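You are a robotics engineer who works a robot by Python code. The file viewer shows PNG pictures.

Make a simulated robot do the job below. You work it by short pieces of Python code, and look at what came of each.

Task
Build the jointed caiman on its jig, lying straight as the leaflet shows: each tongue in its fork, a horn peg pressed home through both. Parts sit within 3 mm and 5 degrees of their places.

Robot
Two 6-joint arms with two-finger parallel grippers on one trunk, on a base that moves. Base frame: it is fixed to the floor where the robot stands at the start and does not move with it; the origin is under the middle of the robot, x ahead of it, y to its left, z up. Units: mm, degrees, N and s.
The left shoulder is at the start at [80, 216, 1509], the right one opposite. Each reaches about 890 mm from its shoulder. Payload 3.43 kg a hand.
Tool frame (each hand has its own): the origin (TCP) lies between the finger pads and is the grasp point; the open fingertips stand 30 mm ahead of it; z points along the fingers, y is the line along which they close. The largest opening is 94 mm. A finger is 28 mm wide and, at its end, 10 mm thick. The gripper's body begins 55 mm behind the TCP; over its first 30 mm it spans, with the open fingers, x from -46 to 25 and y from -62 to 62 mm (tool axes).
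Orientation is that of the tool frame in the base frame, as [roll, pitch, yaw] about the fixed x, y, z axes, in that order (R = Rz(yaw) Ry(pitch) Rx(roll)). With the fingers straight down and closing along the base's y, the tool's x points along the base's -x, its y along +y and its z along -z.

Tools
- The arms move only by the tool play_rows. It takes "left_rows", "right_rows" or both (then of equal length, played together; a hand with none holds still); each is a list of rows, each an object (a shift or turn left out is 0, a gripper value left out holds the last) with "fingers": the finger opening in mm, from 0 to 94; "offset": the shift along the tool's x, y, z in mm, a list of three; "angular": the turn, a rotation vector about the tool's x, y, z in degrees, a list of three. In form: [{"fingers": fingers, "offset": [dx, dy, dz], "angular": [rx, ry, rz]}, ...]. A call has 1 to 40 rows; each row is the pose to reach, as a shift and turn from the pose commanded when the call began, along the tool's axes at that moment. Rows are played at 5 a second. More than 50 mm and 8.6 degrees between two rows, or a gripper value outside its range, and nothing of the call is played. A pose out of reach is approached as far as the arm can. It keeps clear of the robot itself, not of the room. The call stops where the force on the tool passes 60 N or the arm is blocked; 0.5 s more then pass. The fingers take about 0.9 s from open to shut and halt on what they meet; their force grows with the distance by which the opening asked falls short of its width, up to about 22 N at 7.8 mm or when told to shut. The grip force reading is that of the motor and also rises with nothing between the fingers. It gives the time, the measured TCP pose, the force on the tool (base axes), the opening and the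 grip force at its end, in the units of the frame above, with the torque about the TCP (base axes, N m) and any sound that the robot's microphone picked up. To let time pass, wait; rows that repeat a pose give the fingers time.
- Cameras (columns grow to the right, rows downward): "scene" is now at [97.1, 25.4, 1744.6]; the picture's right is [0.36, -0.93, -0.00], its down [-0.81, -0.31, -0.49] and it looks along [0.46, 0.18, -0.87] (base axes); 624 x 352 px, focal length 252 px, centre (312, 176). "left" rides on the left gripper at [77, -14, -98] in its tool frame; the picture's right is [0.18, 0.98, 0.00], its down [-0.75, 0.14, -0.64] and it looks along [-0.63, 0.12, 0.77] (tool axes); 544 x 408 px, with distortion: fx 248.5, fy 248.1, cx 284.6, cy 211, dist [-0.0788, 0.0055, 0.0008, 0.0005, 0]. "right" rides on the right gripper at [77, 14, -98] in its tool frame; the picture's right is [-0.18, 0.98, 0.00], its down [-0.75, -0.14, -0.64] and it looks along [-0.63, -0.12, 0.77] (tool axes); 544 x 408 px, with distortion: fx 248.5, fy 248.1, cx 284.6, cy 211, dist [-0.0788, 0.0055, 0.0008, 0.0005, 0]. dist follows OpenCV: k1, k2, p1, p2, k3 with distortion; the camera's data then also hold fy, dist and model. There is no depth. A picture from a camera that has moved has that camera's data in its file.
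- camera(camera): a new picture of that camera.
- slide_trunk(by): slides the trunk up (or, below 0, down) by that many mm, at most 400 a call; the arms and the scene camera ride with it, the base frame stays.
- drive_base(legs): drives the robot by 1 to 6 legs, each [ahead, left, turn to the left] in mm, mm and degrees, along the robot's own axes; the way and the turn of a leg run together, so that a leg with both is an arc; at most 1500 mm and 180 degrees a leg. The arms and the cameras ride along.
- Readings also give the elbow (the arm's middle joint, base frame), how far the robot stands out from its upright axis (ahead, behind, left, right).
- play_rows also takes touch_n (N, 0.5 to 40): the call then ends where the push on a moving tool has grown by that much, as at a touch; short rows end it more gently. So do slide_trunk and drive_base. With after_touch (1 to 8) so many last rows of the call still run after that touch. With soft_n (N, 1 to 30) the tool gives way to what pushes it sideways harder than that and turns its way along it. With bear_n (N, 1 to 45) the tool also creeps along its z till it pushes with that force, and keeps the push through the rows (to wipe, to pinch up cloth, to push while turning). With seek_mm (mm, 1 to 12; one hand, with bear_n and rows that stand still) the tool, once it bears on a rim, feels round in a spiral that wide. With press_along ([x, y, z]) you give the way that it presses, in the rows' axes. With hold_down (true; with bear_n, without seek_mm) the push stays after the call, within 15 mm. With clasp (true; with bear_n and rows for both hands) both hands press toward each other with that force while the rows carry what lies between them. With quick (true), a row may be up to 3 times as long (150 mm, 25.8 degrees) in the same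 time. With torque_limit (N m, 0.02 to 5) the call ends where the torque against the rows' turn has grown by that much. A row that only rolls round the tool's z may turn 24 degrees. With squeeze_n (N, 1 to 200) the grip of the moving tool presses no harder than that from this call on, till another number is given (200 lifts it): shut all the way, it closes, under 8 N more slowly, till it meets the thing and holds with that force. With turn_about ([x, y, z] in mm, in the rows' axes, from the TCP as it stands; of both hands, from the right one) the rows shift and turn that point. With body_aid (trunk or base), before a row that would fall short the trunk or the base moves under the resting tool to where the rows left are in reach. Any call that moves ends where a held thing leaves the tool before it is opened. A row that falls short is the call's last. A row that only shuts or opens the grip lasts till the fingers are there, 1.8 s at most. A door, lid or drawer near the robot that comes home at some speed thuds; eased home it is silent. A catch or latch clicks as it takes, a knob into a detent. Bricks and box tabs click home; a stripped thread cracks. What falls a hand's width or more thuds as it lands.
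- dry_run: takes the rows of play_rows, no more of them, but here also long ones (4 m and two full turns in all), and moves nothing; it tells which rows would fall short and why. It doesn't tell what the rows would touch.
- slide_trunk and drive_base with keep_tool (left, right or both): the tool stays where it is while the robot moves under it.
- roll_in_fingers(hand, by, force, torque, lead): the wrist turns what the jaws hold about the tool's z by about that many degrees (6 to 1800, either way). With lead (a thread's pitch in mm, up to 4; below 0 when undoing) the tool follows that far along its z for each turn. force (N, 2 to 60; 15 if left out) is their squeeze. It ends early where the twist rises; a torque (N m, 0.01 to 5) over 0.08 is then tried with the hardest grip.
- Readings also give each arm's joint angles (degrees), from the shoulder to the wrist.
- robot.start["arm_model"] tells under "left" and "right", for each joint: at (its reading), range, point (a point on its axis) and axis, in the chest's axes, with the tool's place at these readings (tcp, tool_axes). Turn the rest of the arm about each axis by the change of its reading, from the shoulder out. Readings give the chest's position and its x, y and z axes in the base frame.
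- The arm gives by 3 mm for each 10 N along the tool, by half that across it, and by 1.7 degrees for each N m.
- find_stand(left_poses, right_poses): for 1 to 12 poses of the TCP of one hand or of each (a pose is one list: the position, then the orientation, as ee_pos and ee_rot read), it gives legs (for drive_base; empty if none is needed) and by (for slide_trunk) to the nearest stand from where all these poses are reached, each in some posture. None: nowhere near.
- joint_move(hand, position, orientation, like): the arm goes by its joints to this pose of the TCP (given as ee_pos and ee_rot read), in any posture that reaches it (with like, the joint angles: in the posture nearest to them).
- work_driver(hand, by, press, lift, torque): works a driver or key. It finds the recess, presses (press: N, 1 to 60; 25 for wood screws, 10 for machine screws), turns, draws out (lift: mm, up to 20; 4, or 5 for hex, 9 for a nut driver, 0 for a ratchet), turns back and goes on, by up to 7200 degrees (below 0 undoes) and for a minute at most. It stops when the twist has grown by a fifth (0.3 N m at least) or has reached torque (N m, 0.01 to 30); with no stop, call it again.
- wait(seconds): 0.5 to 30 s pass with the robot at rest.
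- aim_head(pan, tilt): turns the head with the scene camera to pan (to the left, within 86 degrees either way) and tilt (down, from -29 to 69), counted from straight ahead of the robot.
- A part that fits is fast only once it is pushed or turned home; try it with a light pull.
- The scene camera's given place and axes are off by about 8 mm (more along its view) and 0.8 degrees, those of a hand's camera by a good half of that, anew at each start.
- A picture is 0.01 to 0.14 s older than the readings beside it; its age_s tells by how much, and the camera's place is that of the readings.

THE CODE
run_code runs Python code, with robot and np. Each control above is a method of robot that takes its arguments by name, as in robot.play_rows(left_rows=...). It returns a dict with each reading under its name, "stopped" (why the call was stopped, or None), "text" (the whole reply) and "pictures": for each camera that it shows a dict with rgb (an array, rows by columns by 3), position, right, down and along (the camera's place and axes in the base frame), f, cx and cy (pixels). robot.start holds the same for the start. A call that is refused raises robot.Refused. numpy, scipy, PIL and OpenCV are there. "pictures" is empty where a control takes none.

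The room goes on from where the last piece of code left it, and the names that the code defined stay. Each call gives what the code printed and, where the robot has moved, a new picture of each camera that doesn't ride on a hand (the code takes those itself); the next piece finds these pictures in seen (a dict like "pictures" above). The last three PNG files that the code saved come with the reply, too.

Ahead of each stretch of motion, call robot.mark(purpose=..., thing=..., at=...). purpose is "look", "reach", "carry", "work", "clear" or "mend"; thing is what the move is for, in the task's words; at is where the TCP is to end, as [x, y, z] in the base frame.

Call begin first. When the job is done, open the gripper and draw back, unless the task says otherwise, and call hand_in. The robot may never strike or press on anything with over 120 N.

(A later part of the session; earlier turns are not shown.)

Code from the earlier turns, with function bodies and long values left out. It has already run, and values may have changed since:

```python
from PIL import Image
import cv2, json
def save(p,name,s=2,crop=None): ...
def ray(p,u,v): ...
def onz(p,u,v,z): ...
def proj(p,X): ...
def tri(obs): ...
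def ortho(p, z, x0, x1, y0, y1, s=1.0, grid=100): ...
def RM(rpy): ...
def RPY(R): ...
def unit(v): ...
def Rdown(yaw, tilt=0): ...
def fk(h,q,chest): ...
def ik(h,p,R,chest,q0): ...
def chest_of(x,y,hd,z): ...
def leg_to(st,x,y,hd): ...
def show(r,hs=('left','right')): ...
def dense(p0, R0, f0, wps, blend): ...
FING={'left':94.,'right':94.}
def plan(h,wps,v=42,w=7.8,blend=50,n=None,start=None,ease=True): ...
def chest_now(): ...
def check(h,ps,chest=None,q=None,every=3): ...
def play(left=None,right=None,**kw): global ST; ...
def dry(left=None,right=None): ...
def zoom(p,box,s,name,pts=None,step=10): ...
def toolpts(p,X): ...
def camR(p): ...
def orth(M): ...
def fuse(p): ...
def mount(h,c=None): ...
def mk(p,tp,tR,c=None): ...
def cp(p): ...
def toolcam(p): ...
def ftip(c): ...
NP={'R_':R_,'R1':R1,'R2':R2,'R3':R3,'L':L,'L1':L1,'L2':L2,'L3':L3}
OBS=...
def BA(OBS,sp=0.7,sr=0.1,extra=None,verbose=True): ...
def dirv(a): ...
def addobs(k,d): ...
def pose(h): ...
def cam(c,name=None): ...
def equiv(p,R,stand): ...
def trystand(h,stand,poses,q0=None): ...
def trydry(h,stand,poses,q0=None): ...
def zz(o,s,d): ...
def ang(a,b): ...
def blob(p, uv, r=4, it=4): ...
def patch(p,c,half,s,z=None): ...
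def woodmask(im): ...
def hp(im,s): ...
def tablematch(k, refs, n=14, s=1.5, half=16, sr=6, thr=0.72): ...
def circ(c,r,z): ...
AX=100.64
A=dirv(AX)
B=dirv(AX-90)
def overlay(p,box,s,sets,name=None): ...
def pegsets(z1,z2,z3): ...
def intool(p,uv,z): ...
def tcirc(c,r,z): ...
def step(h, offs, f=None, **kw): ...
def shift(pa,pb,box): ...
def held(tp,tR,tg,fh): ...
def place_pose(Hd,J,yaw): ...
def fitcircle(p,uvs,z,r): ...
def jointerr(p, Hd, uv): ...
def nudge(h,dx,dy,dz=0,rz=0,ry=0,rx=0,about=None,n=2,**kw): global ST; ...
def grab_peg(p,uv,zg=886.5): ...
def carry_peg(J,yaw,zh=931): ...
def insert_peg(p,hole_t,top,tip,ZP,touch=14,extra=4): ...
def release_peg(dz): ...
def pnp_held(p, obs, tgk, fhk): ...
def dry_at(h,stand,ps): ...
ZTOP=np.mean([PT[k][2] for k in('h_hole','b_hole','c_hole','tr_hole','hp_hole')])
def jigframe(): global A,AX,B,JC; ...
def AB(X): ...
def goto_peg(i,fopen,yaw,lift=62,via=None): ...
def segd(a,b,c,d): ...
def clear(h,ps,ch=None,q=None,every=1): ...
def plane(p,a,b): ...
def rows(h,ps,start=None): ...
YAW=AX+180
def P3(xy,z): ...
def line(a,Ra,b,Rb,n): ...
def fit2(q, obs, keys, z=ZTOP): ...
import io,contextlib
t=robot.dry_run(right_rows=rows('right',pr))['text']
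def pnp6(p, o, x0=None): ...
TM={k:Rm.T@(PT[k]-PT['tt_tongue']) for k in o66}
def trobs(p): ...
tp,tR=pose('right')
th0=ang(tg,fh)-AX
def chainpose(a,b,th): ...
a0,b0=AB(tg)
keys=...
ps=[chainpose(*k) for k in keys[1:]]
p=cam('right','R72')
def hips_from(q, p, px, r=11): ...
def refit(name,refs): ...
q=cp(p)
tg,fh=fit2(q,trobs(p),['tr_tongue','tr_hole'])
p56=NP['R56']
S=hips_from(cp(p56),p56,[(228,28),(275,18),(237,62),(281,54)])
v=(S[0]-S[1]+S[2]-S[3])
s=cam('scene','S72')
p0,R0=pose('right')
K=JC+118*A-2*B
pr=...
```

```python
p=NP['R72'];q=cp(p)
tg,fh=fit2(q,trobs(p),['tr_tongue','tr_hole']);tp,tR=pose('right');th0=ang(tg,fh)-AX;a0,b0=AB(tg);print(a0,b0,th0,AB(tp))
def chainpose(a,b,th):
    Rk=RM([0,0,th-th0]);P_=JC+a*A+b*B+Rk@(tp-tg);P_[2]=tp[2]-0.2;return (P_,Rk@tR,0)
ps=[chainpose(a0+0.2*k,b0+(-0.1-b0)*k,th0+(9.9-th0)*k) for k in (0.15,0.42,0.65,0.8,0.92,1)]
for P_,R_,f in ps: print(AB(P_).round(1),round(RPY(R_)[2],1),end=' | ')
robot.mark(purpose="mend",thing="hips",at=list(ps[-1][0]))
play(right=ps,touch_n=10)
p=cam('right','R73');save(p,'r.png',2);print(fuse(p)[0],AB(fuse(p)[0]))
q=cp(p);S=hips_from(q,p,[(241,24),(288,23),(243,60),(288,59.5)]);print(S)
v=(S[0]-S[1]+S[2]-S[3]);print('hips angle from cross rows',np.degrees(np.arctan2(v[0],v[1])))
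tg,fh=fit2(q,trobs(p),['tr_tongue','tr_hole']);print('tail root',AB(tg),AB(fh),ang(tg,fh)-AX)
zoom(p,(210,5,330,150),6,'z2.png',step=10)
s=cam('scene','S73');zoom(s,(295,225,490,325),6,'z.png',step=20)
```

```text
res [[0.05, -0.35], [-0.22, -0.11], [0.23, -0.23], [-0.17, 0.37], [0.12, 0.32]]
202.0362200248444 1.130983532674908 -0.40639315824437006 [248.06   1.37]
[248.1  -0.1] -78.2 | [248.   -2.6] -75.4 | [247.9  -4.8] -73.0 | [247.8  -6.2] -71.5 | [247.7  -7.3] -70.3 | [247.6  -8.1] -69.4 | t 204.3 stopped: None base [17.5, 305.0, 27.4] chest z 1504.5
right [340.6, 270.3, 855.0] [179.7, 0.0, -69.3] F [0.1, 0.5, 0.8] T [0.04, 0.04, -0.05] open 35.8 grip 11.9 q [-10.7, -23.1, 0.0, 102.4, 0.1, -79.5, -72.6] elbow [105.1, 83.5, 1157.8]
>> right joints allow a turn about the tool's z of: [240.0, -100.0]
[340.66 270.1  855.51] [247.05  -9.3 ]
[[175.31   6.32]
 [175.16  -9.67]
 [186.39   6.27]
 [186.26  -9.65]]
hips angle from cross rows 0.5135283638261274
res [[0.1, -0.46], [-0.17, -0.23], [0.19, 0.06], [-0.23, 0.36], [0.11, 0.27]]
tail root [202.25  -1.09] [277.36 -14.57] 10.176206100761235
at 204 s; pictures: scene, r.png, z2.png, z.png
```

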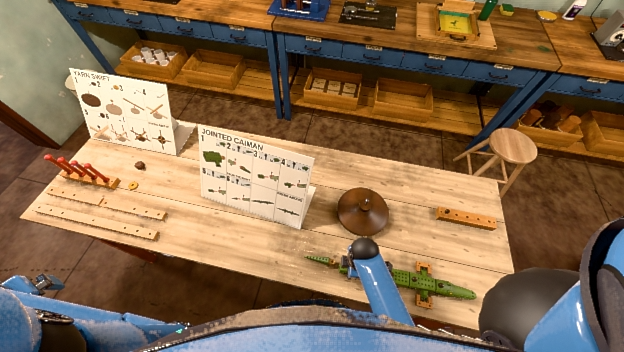

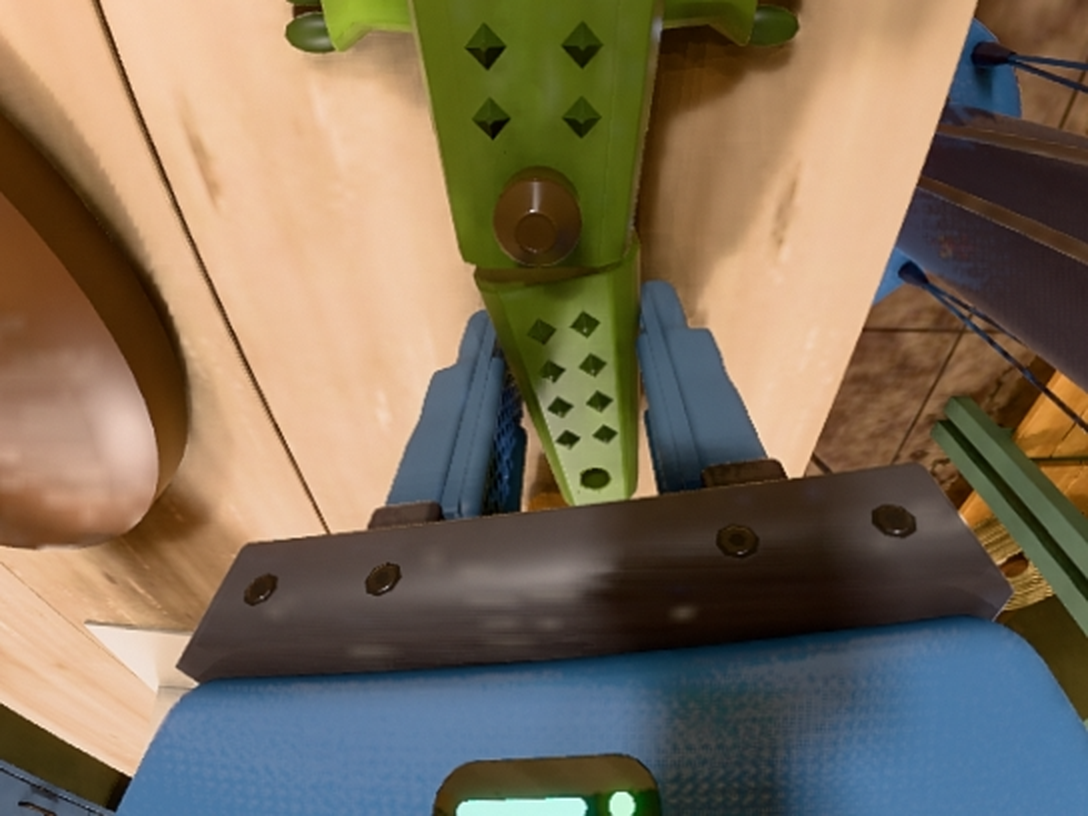

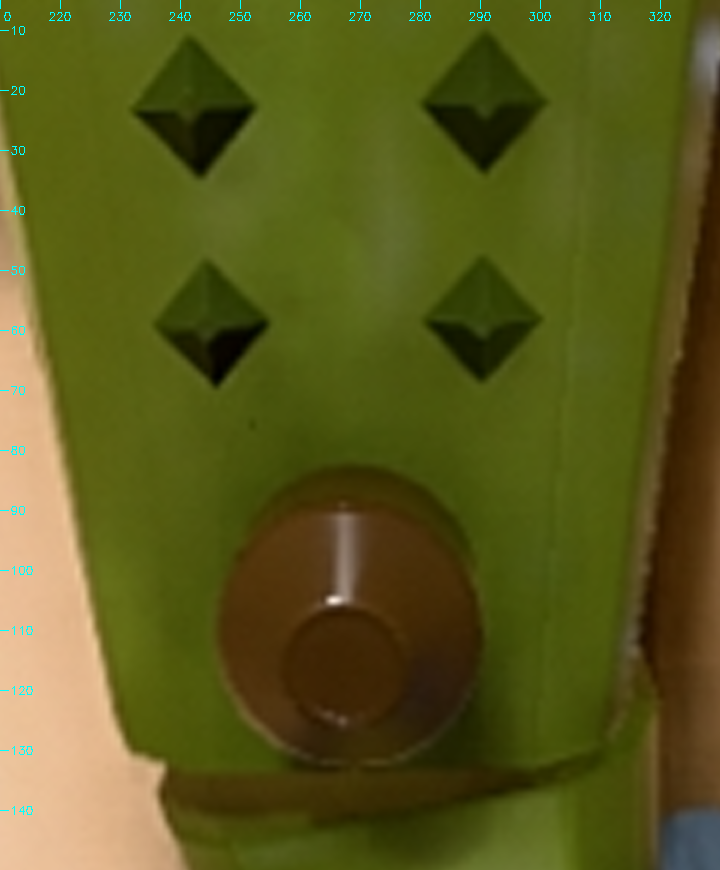

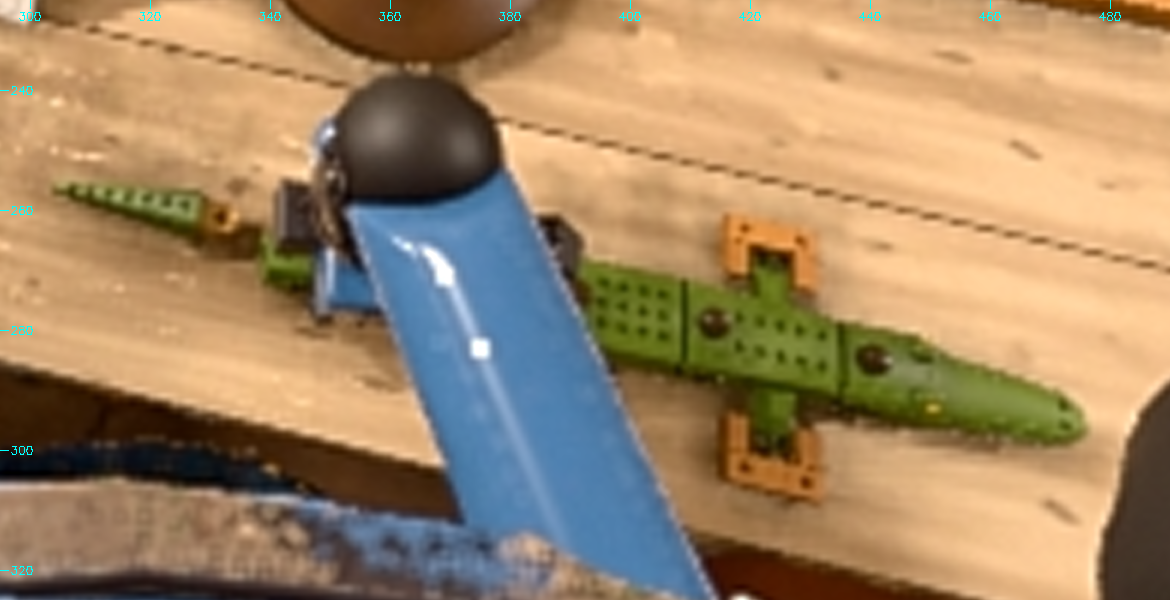

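```python
refit('R73',['R54','R56','R72','R64']);refit('R54',['R53','R57','R56']);refit('R56',['R72','R57','R64'])
BA(OBS,verbose=False)
q=cp(p);print(AB(q['tp']),RPY(q['tR']))
S=hips_from(q,p,[(241,24),(288,23),(243,60),(288,59.5)]);print(S)
v=(S[0]-S[1]+S[2]-S[3]);print('hips angle from cross rows',np.degrees(np.arctan2(v[0],v[1])))
tg,fh=fit2(q,trobs(p),['tr_tongue','tr_hole']);print('tail root',AB(tg),AB(fh),ang(tg,fh)-AX)
p54=NP['R54'];S=hips_from(cp(p54),p54,[(240,20),(287,20),(242,56),(287,56)]);print(S);v=(S[0]-S[1]+S[2]-S[3]);print('R54',np.degrees(np.arctan2(v[0],v[1])))
a=ortho(cp(p54),818.5,250,480,170,330,s=4,grid=50);b=ortho(q,818.5,250,480,170,330,s=4,grid=50)
g=lambda x:cv2.cvtColor(x,cv2.COLOR_RGB2GRAY)
Image.fromarray(np.dstack([g(a),g(b),g(b)])).save('o.png')
```

```text
matches 5
matches 3
matches 6
[247.21  -8.83] [179.66   0.   -69.36]
[[175.45   6.79]
 [175.31  -9.26]
 [186.58   6.75]
 [186.45  -9.23]]
hips angle from cross rows 0.46958345212998615
res [[0.13, -0.54], [-0.21, -0.16], [0.17, 0.14], [-0.23, 0.32], [0.14, 0.24]]
tail root [202.65  -0.65] [277.78 -14.08] 10.13370350988572
[[176.12   7.83]
 [175.91  -8.19]
 [187.03   7.95]
 [186.87  -8.03]]
R54 0.6613357732260594
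at 204 s; pictures: o.png
```

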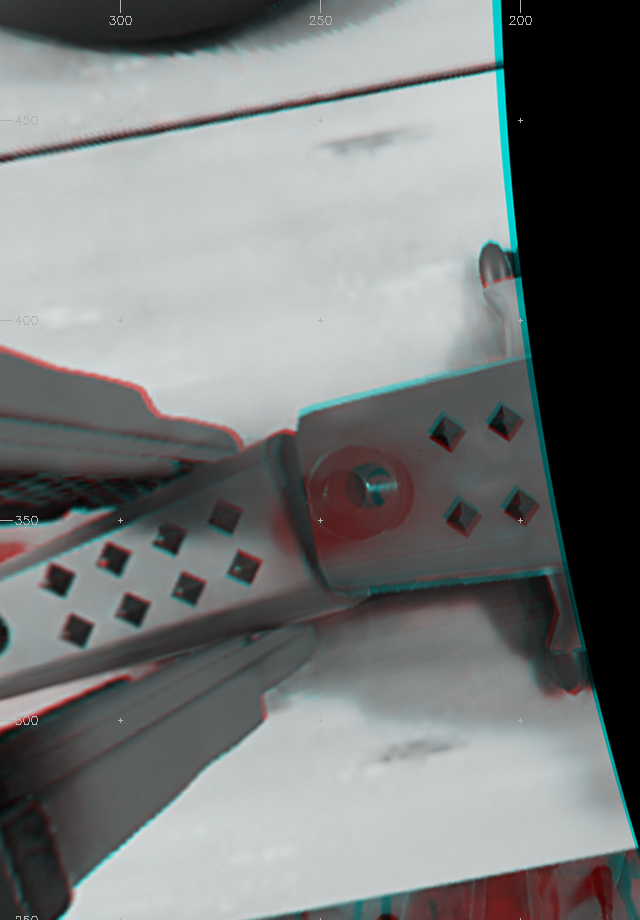

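```python
tp,tR=pose('right');th0=ang(tg,fh)-AX;a0,b0=AB(tg)
def chainpose(a,b,th):
    Rk=RM([0,0,th-th0]);P_=JC+a*A+b*B+Rk@(tp-tg);P_[2]=tp[2]-0.2;return (P_,Rk@tR,0)
ps=[chainpose(a0,b0+0.7,th0),chainpose(a0,b0+1.1,th0),chainpose(a0,b0+1.1,th0-0.5)]+[chainpose(a0,0.3-0.3*k,th0*(1-k)) for k in (0.25,0.5,0.75,0.92,1)]
for P_,R_,f in ps: print(AB(P_).round(1),round(RPY(R_)[2],1),end=' | ')
robot.mark(purpose="mend",thing="tail root",at=list(ps[-1][0]))
play(right=ps,touch_n=10)
p=cam('right','R74');save(p,'r.png',2)
refit('R74',['R56','R72','R73','R64']);BA(OBS,verbose=False)
q=cp(p);print(AB(q['tp']),RPY(q['tR']))
S=hips_from(q,p,[(228,28),(275,18),(237,62),(281,54)]);print(S)
v=(S[0]-S[1]+S[2]-S[3]);print('hips angle from cross rows',np.degrees(np.arctan2(v[0],v[1])))
tg,fh=fit2(q,trobs(p),['tr_tongue','tr_hole']);print('tail root',AB(tg),AB(fh),ang(tg,fh)-AX)
p56=NP['R56'];S=hips_from(cp(p56),p56,[(228,28),(275,18),(237,62),(281,54)]);print(S);v=(S[0]-S[1]+S[2]-S[3]);print('R56',np.degrees(np.arctan2(v[0],v[1])))
```

```text
[247.2  -8.1] -69.4 | [247.2  -7.7] -69.4 | [247.3  -7.3] -69.9 | [247.5  -6. ] -71.9 | [247.8  -4.1] -74.4 | [247.9  -2.1] -77.0 | [247.9  -0.8] -78.7 | [248.   -0.2] -79.5 | t 206.2 stopped: None base [17.6, 305.0, 27.4] chest z 1504.5
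right [349.3, 273.4, 854.4] [179.6, -0.2, -79.2] F [-0.5, 1.0, 1.2] T [-0.07, -0.02, -0.02] open 35.8 grip 11.6 q [-9.9, -21.7, 0.0, 101.3, -0.1, -79.9, -63.4] elbow [109.0, 88.0, 1154.0]
>> right joints allow a turn about the tool's z of: [230.0, -100.0]
matches 8
[248.14   0.2 ] [179.58  -0.28 -79.17]
[[175.89   7.6 ]
 [176.22  -8.3 ]
 [186.94   7.56]
 [187.19  -8.1 ]]
hips angle from cross rows -1.0435436080496887
res [[-0.01, -0.02], [-0.17, -0.34], [0.27, -0.55], [-0.14, 0.51], [0.06, 0.4]]
tail root [201.36   0.36] [277.68   0.1 ] 0.19385339613118902
[[175.99   7.77]
 [176.    -8.22]
 [186.79   7.89]
 [186.98  -8.06]]
R56 -0.35493799723122665
at 206 s; pictures: scene, r.png
```

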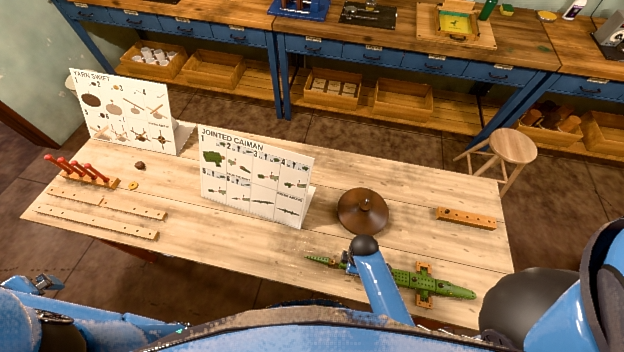

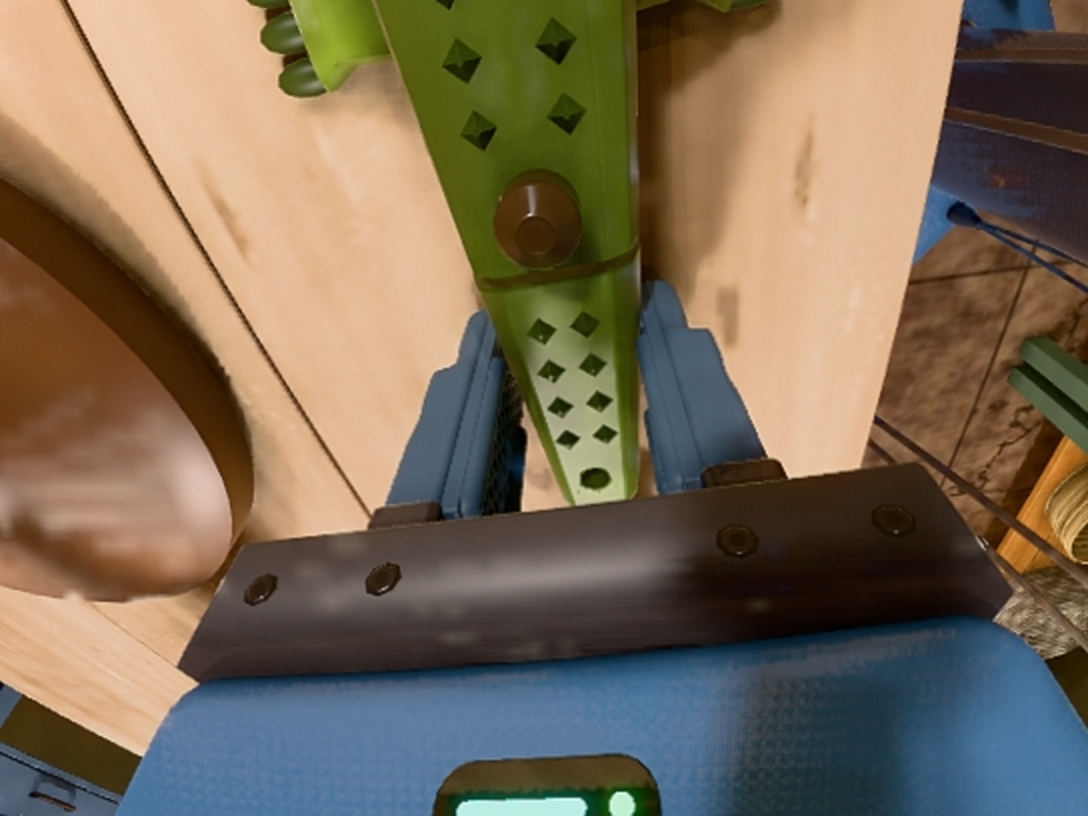

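```python
p70=NP['R70'];q70=cp(p70)
zoom(p70,(270,200,315,255),14,'z.png',step=5)
h=onz(q70,290.8,221.6,839.3);s1=onz(q70,*blob(p70,(294.8,243.8),r=3),849);print(AB(h),AB(s1))
s=cam('scene','S74')
for k in ('S70','S74'):
    sp=NP[k];print(k,AB(onz(sp,332,260.8,839.3)),AB(onz(sp,304.3,256.5,822.5)),AB(onz(sp,414,278.5,866)),AB(onz(sp,440.6,284.5,866)))
```

```text
[316.48   0.1 ] [339.31   0.4 ]
S70 [339.28   3.59] [438.66   2.25] [68.06 -3.82] [-16.07  -4.87]
S74 [339.32   3.5 ] [438.7    2.16] [68.1  -3.91] [-16.03  -4.96]
at 206 s; pictures: z.png
```

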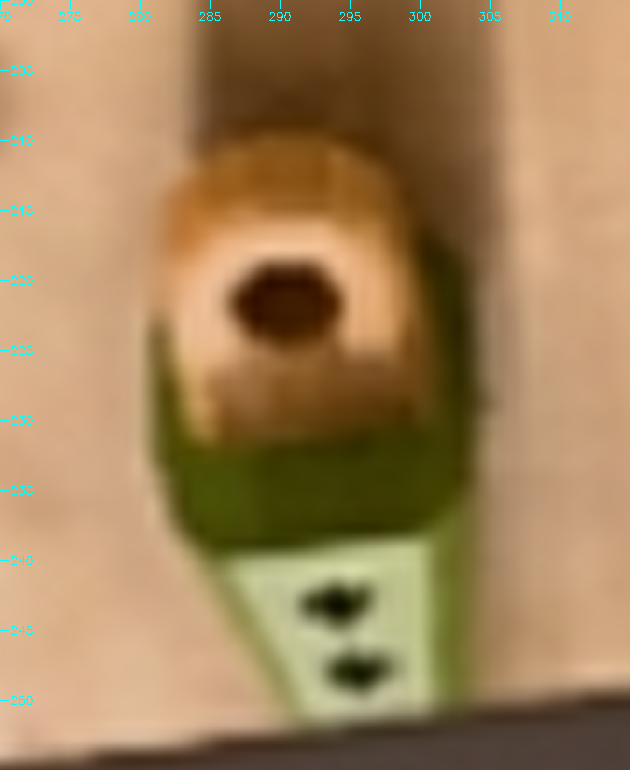

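```python
def letgo(f,wps,**kw):
    # open first, then move with the fingers staying open
    p0,R0=pose('right');FING['right']=f
    return [(p0,R0,f)]+plan('right',wps,**kw)
p0,R0=pose('right')
Gt=JC+(316.5+34)*A;Gt[2]=854.4;RT=Rdown(YAW)
pr=letgo(48,[((p0+Gt)/2+[0,0,9],RT,48),(Gt,RT,42)],v=24,blend=40)
for P_,R_,f in pr: print(AB(P_).round(1),round(P_[2]),round(f),round(RPY(R_)[2],1),end=' | ')
t=robot.dry_run(right_rows=rows('right',pr))['text'];print(t);assert 'every row' in t
robot.mark(purpose="reach",thing="tail tip",at=list(Gt))
play(right=pr)
p=cam('right','R75');save(p,'r.png',2);print(fuse(p)[0],AB(fuse(p)[0]))
zoom(p,(240,90,340,260),5,'z.png',step=10)
```

```text
[248.1   0.2] 854 48 -79.2 | [253.3   0.2] 855 48 -79.2 | [268.6   0.2] 858 48 -79.2 | [289.1   0.1] 861 48 -79.3 | [309.8   0.1] 861 47 -79.4 | [330.3   0. ] 858 44 -79.4 | [345.6   0. ] 855 43 -79.4 | [350.5   0. ] 854 42 -79.4 | every row is in reach
t 208.5 stopped: None base [17.5, 305.0, 27.4] chest z 1504.5
right [330.8, 373.8, 856.6] [-179.8, 0.3, -79.4] F [0.6, 0.8, 0.3] T [0.02, -0.01, 0.02] open 41.8 grip 0.2 q [-30.0, -12.5, 0.0, 94.4, -0.1, -81.6, -43.2] elbow [160.0, 112.5, 1142.1]
>> right joints allow a turn about the tool's z of: [210.0, -130.0]
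[331.57 373.79 856.68] [350.63   0.91]
at 208 s; pictures: scene, r.png, z.png
```

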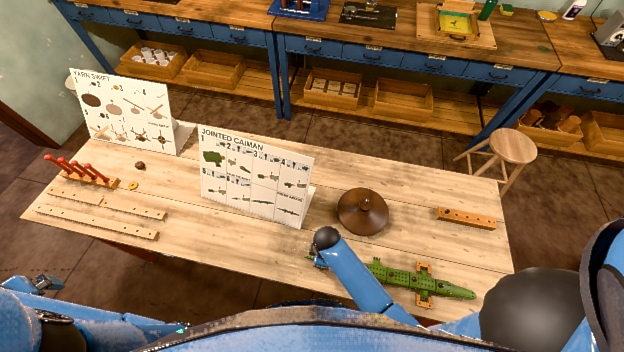

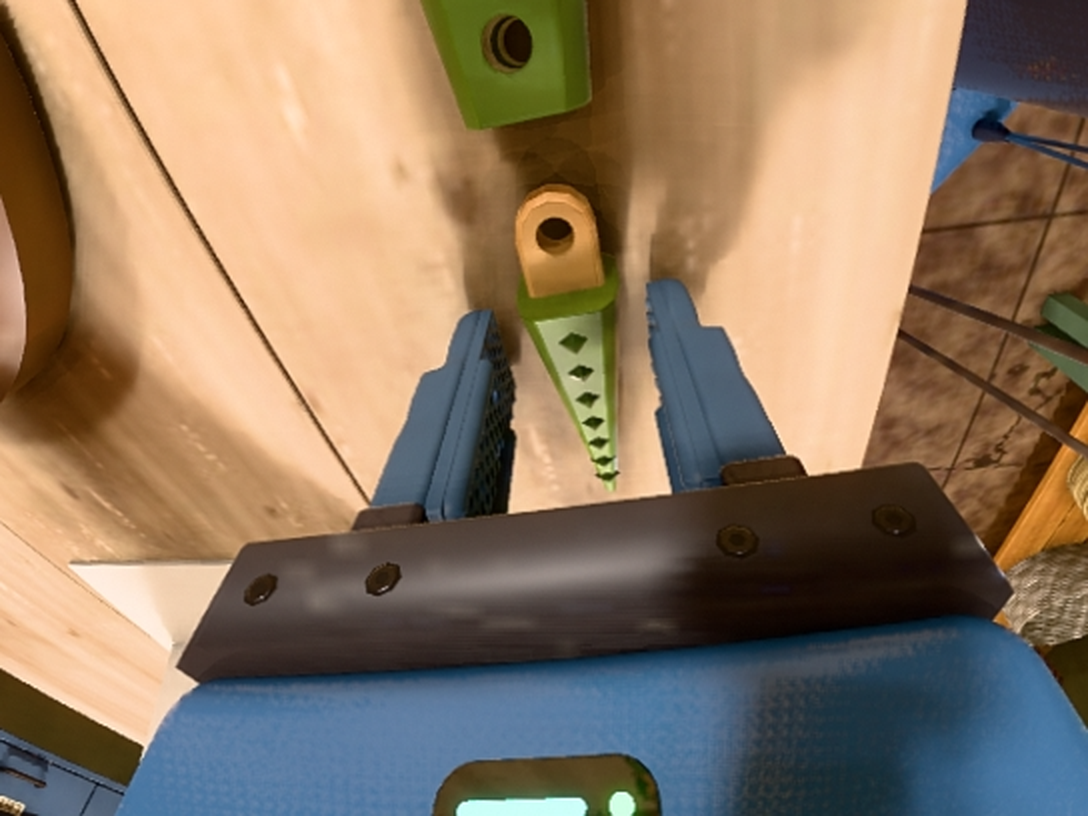

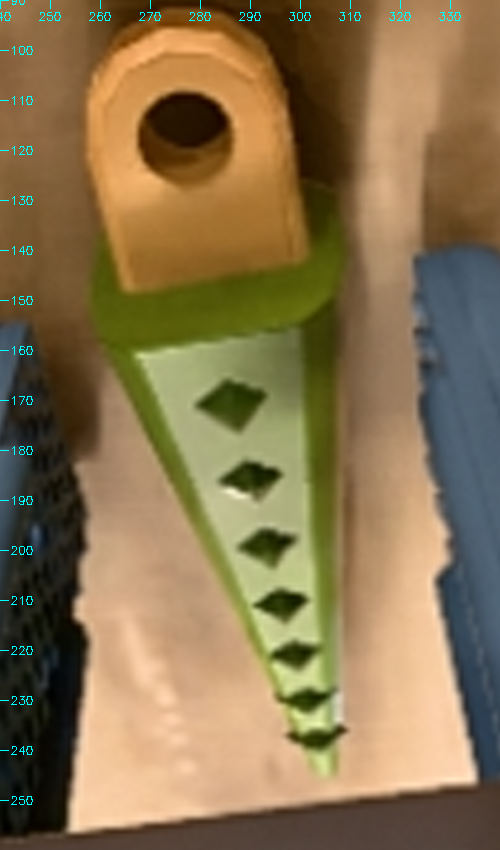

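```python
o75=dict(tt_tongue=(277.2,117.6),tt_s1=(286.3,170.8),tt_s3=(293.4,199.2),tt_s5=(298.8,221),tt_s7=(303.3,237.6))
x75,f75=pnp6(p,o75)
q=cp(p);print('fork in tool',intool(p,(254,21.5),q['tp'][2]-ZTOP))
dy=float(f75([-22,0,0])[1]);print(dy)
robot.mark(purpose="reach",thing="tail tip",at=list(q['tp']+q['tR']@[0,dy,1.5]))
rw=[dict(offset=[0,dy,1.5],angular=[0,0,0],fingers=36),dict(offset=[0,dy,1.5],angular=[0,0,0],fingers=0)]
ST=robot.play_rows(right_rows=rw,squeeze_n=13);FING['right']=0;show(ST,['right'])
p=cam('right','R76');save(p,'r.png',2);print(fuse(p)[0],AB(fuse(p)[0]))
zoom(p,(240,90,340,260),5,'z.png',step=10);zoom(p,(205,0,305,140),6,'z2.png',step=10)
```

```text
hole in tool [35.73  1.14 15.7 ] pitch 0.3 yaw 0.5 res 0.26
fork in tool [73.53  0.84  4.53]
1.329089548950253
t 209.9 stopped: None base [17.6, 305.0, 27.4] chest z 1504.5
right [329.4, 372.7, 853.8] [-179.8, 0.2, -79.4] F [-0.4, -0.1, 0.8] T [-0.01, 0.0, 0.01] open 22.9 grip 13.5 q [-30.1, -12.6, 0.0, 94.1, -0.1, -81.3, -43.1] elbow [160.0, 112.5, 1142.1]
>> right joints allow a turn about the tool's z of: [210.0, -130.0]
[329.88 373.14 854.19] [350.3   -0.86]
at 210 s; pictures: scene, r.png, z.png, z2.png
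```

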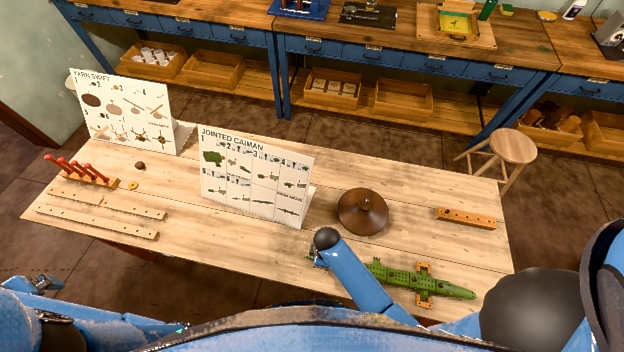

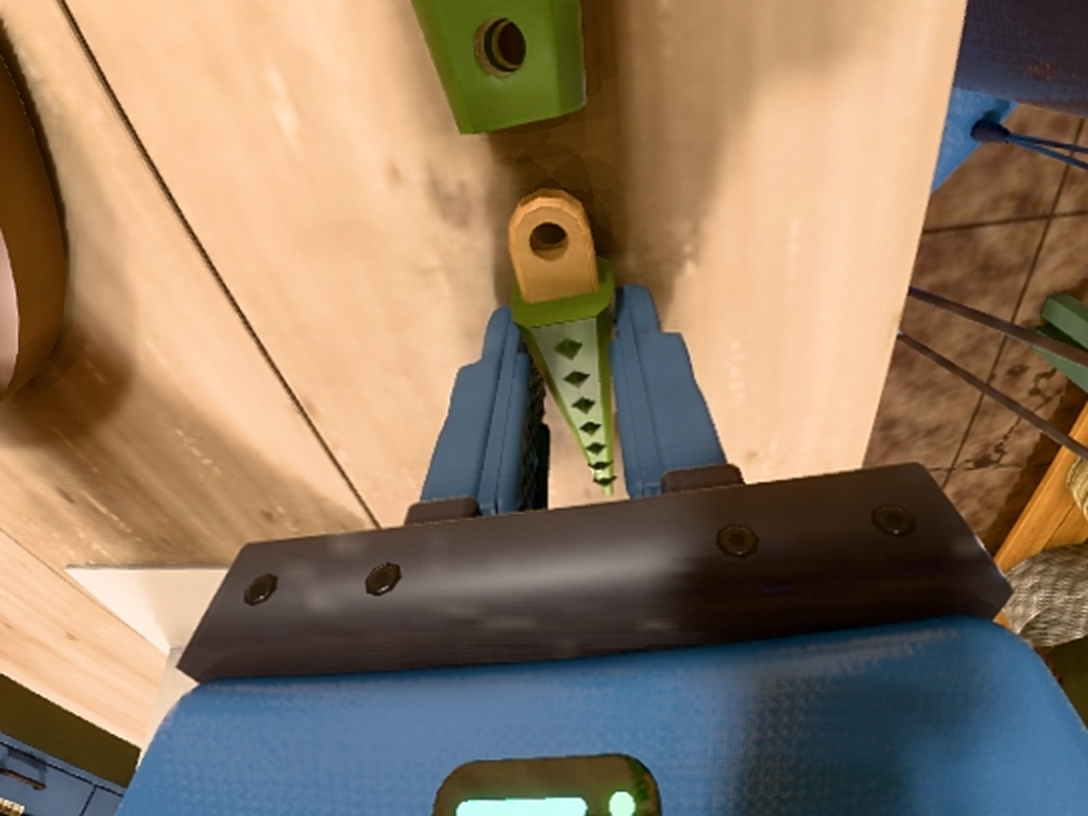

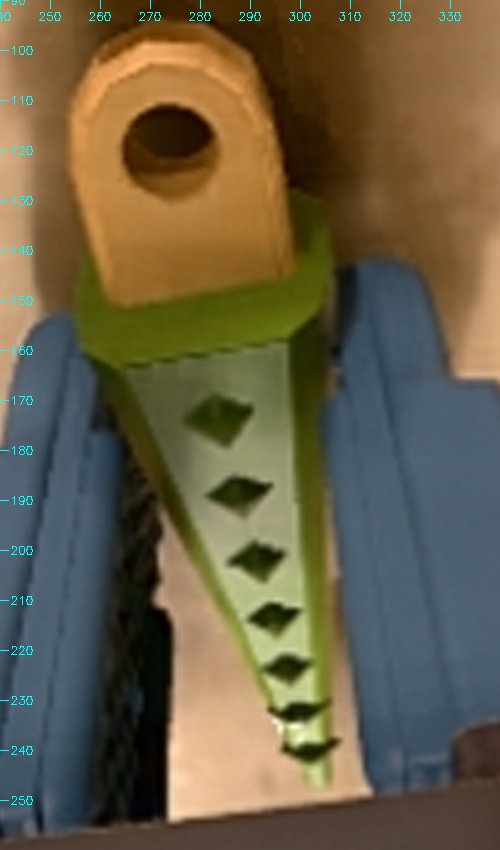

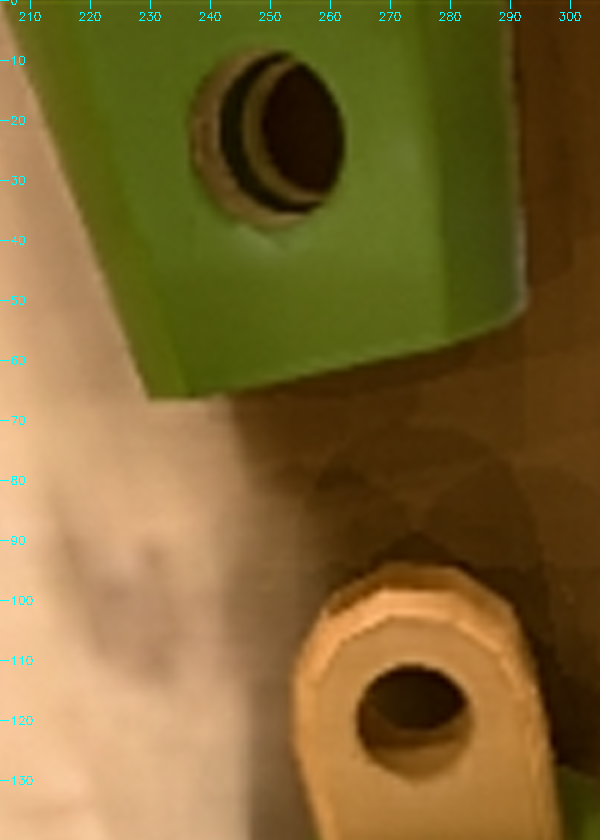

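```python
o76=dict(tt_tongue=(274.1,120.1),tt_s1=(283.7,174),tt_s3=(291.3,202),tt_s5=(297.2,223.7),tt_s7=(301.7,240.2))
x76,f76=pnp6(p,o76);q=cp(p);tp,tR=pose('right')
fk_t=intool(p,(249.6,22.8),x76[2]-12.3);print('fork in tool',fk_t, AB(tp+tR@fk_t))
tgw=tp+tR@x76[:3];fkw=tp+tR@fk_t
ax_t=tR@(f76([0,0,0])-f76([-88,0,0]));yaw_now=np.degrees(np.arctan2(ax_t[1],ax_t[0]))%360;print('tongue direction',yaw_now,'wanted',YAW)
assert abs(yaw_now-YAW)<3
Rz=RM([0,0,YAW-yaw_now]);T=fkw+Rz@(tp-tgw);T[2]=tp[2]+0.2;RTt=Rz@tR;print(AB(tp),AB(T))
pr=plan('right',[(T+26*A,RTt,None),(T-0.2*A,RTt,None)],v=4.6,blend=2,ease=False)
robot.mark(purpose="carry",thing="tail tip",at=list(T))
play(right=pr,touch_n=6)
p=cam('right','R77');save(p,'r.png',2);print(fuse(p)[0],AB(fuse(p)[0]))
zoom(p,(235,85,320,200),8,'z.png',step=10)
```

```text
hole in tool [35.62 -0.22 13.4 ] pitch 0.2 yaw 0.6 res 0.29
fork in tool [73.44 -0.31  1.1 ] [276.87  -0.67]
tongue direction 281.18041139857587 wanted 280.64
[350.3   -0.86] [312.45  -0.53]
t 212.1 stopped: None base [17.6, 305.0, 27.4] chest z 1504.5
right [336.4, 335.3, 854.0] [-179.7, 0.2, -79.9] F [0.0, -0.8, 0.3] T [0.02, 0.0, -0.02] open 22.9 grip 12.8 q [-23.9, -16.7, 0.0, 97.6, 0.0, -80.6, -48.8] elbow [141.0, 96.5, 1146.9]
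>> right joints allow a turn about the tool's z of: [220.0, -120.0]
[337.02 335.76 853.62] [312.25  -0.75]
at 212 s; pictures: scene, r.png, z.png
```

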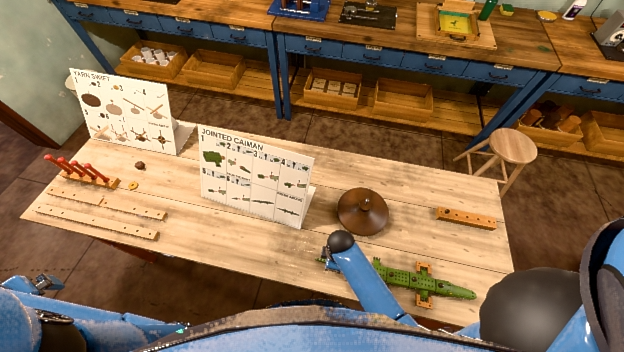

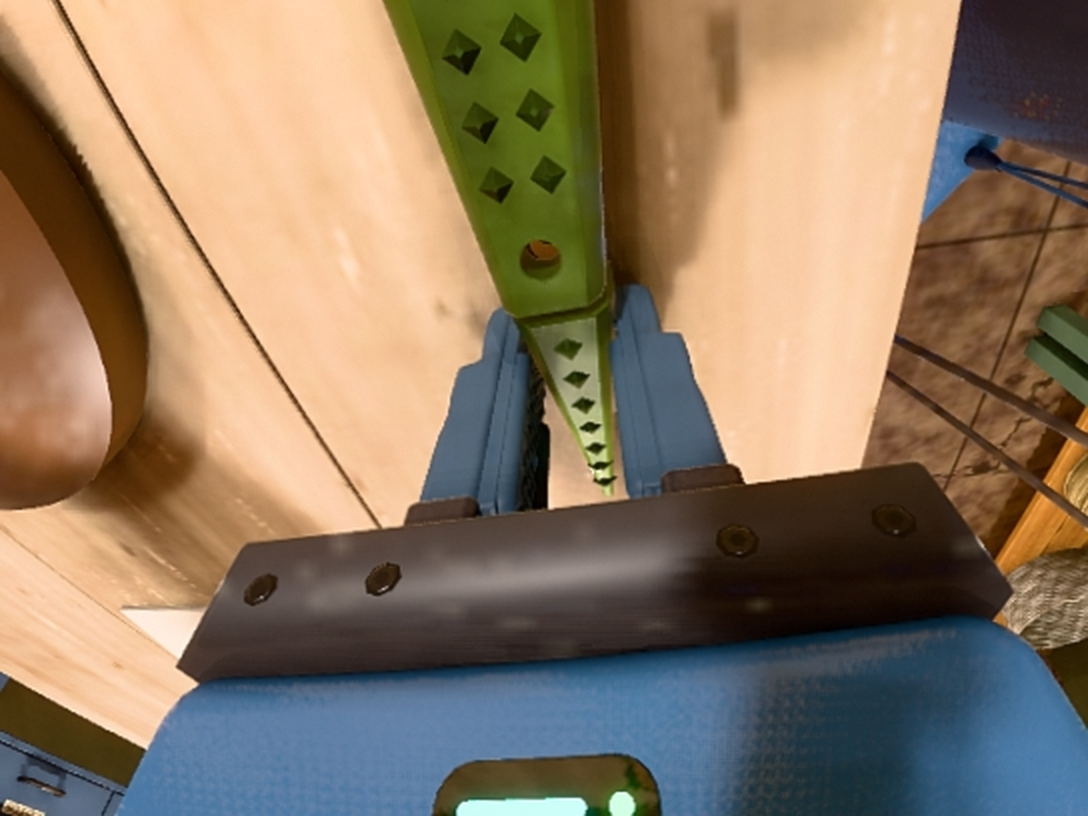

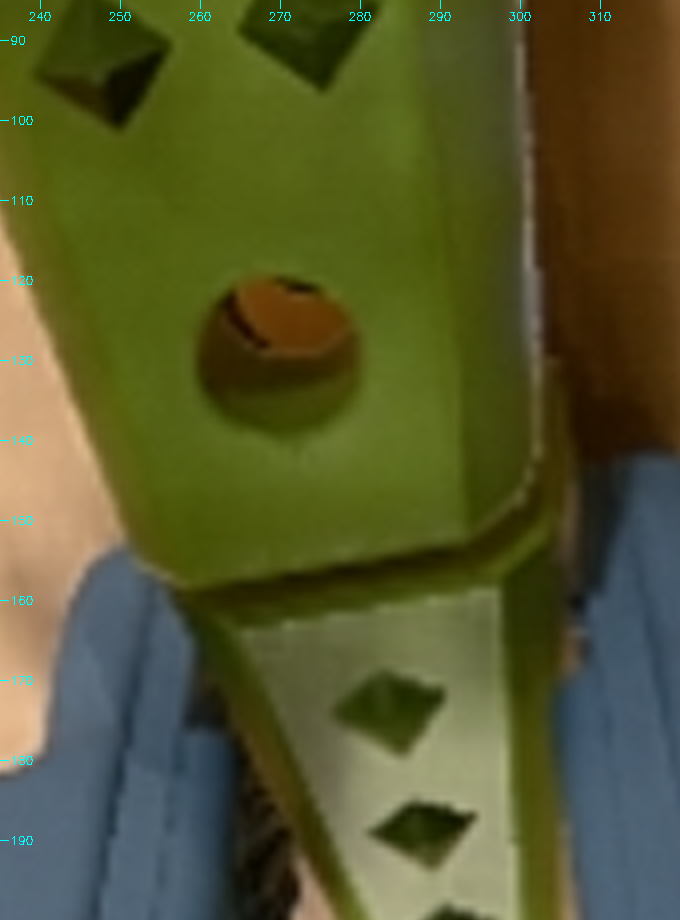

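```python
refit('R77',['R74','R64','R57','R75']);refit('R76',['R75','R64','R57']);BA(OBS,verbose=False)
q=cp(p);tp,tR=pose('right');print(AB(tp),RPY(tR))
fk_t=intool(p,(269.9,129.3),x76[2]-12.3);print('fork in tool',fk_t,'tongue',x76[:3],'err',fk_t-x76[:3])
print('fork',AB(tp+tR@fk_t),'tongue',AB(tp+tR@x76[:3]),'point',AB(tp+tR@f76(TM['tip'])))
for uv,r_ in [((230.5,25.5),13),((260.3,18.5),13),((247.7,92.5),9),((274,87),9)]: print(AB(onz(q,*blob(p,uv,r=r_),ZTOP)))
s=cam('scene','S77');zoom(s,(295,225,490,325),6,'z.png',step=20)
```

```text
matches 5
matches 6
[312.63  -0.75] [-179.8     0.15  -79.86]
fork in tool [36.36 -1.46  1.1 ] tongue [35.62 -0.22 13.4 ] err [  0.74  -1.24 -12.3 ]
fork [276.27   0.4 ] tongue [277.05  -0.79] point [380.33  -0.37]
[239.09   5.31]
[238.78  -4.53]
[261.1    5.28]
[260.8   -4.47]
at 212 s; pictures: z.png
```

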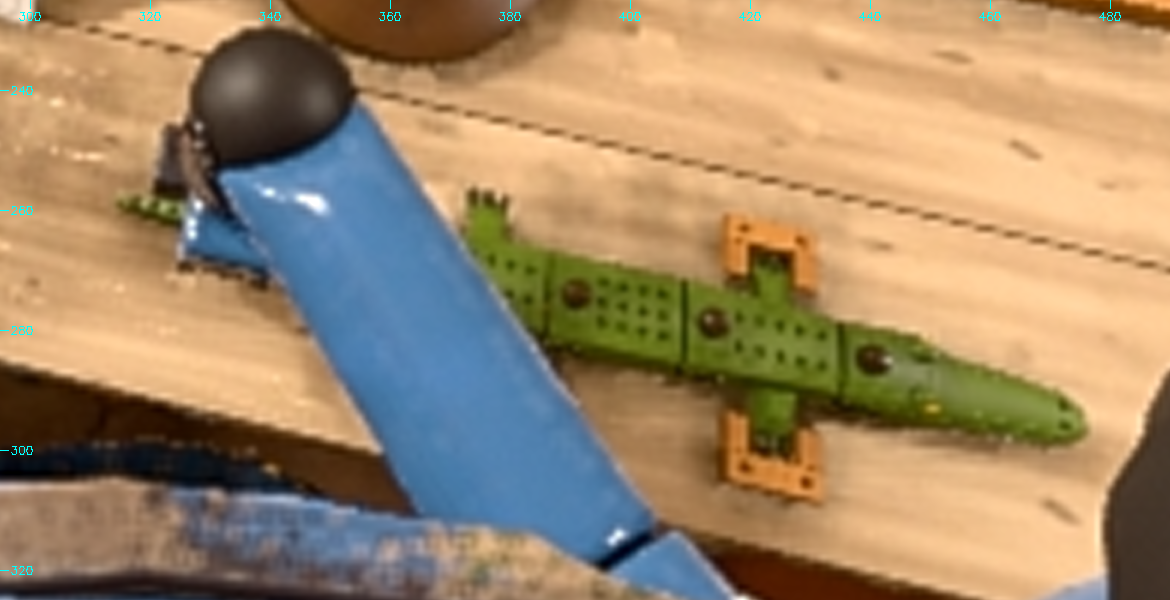

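```python
robot.mark(purpose="carry",thing="tail tip",at=list(tp+tR@[0.6,-1.1,0]))
nudge('right',0.6,-1.1,0,touch_n=6)
p=cam('right','R78');print(AB(fuse(p)[0]))
zoom(p,(235,85,320,200),8,'z.png',step=10)
print(shift(NP['R77'],p,(235,75,290,105)))
```

```text
t 212.7 stopped: None base [17.6, 305.0, 27.4] chest z 1504.5
right [339.1, 336.3, 853.9] [-179.7, 0.1, -79.9] F [-0.1, -0.7, -0.2] T [-0.02, -0.04, 0.0] open 22.9 grip 12.8 q [-23.6, -16.6, 0.0, 97.4, 0.0, -80.6, -49.1] elbow [141.0, 96.5, 1146.9]
>> right joints allow a turn about the tool's z of: [220.0, -120.0]
[312.     1.63]
(array([3.67, 1.38], dtype=float32), 0.98)
at 213 s; pictures: scene, z.png
```

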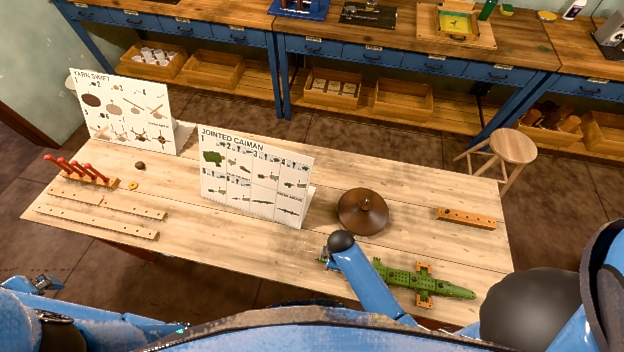

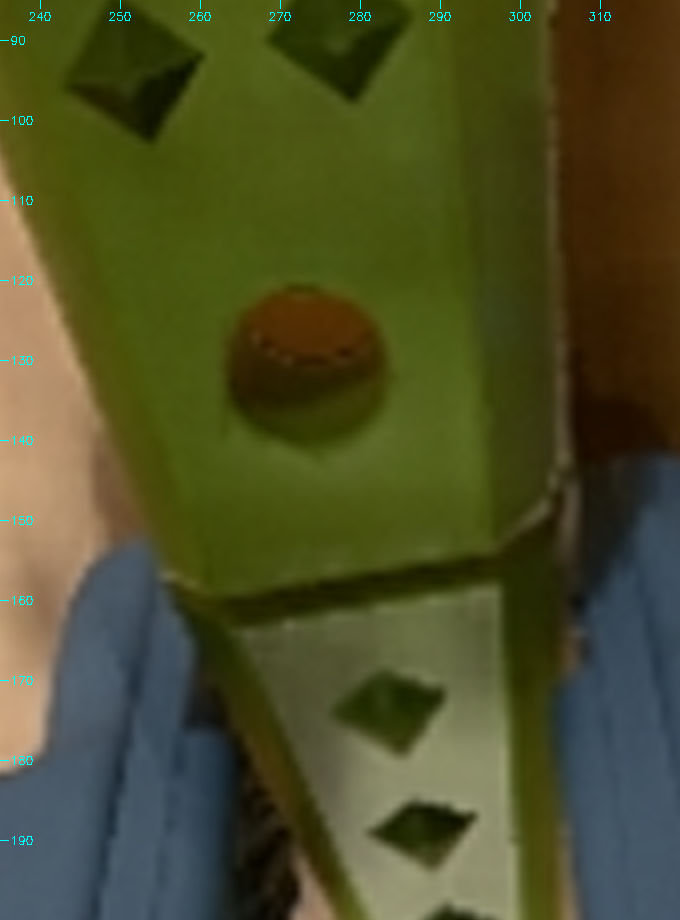

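```python
print(intool(p,(273.4,130.6),x76[2]-12.3)-x76[:3])
p0,R0=pose('right');up=p0+[0,0,50];up2=p0+[0,0,77]-16*A+6*B
pr=letgo(38,[(up,R0,38),(up2,Rdown(YAW),38)],v=32,blend=14)
for P_,R_,f in pr: print(AB(P_).round(1),round(P_[2]),round(f),round(RPY(R_)[2],1),end=' | ')
robot.mark(purpose="clear",thing="tail tip",at=list(up2))
play(right=pr)
p=cam('right','R79');save(p,'r.png',2);print(fuse(p)[0],AB(fuse(p)[0]))
zoom(p,(240,20,350,250),4,'z.png',step=10)
```

```text
[ -0.06   0.05 -12.3 ]
[312.    1.6] 854 38 -79.9 | [312.    1.6] 861 38 -79.9 | [312.    1.6] 881 38 -79.9 | [308.8   2.8] 907 38 -79.8 | [299.4   6.4] 925 38 -79.5 | [296.    7.6] 931 38 -79.4 | t 214.8 stopped: None base [17.6, 305.0, 27.4] chest z 1504.5
right [346.4, 319.3, 931.0] [-179.9, 0.3, -79.5] F [0.3, 0.2, 0.4] T [-0.02, 0.0, 0.03] open 38.1 grip 0.0 q [-19.5, -19.6, 0.0, 113.8, 0.1, -94.0, -53.6] elbow [128.2, 86.6, 1150.4]
>> right joints allow a turn about the tool's z of: [220.0, -110.0]
[346.24 320.21 931.55] [295.26   5.44]
at 215 s; pictures: scene, r.png, z.png
```

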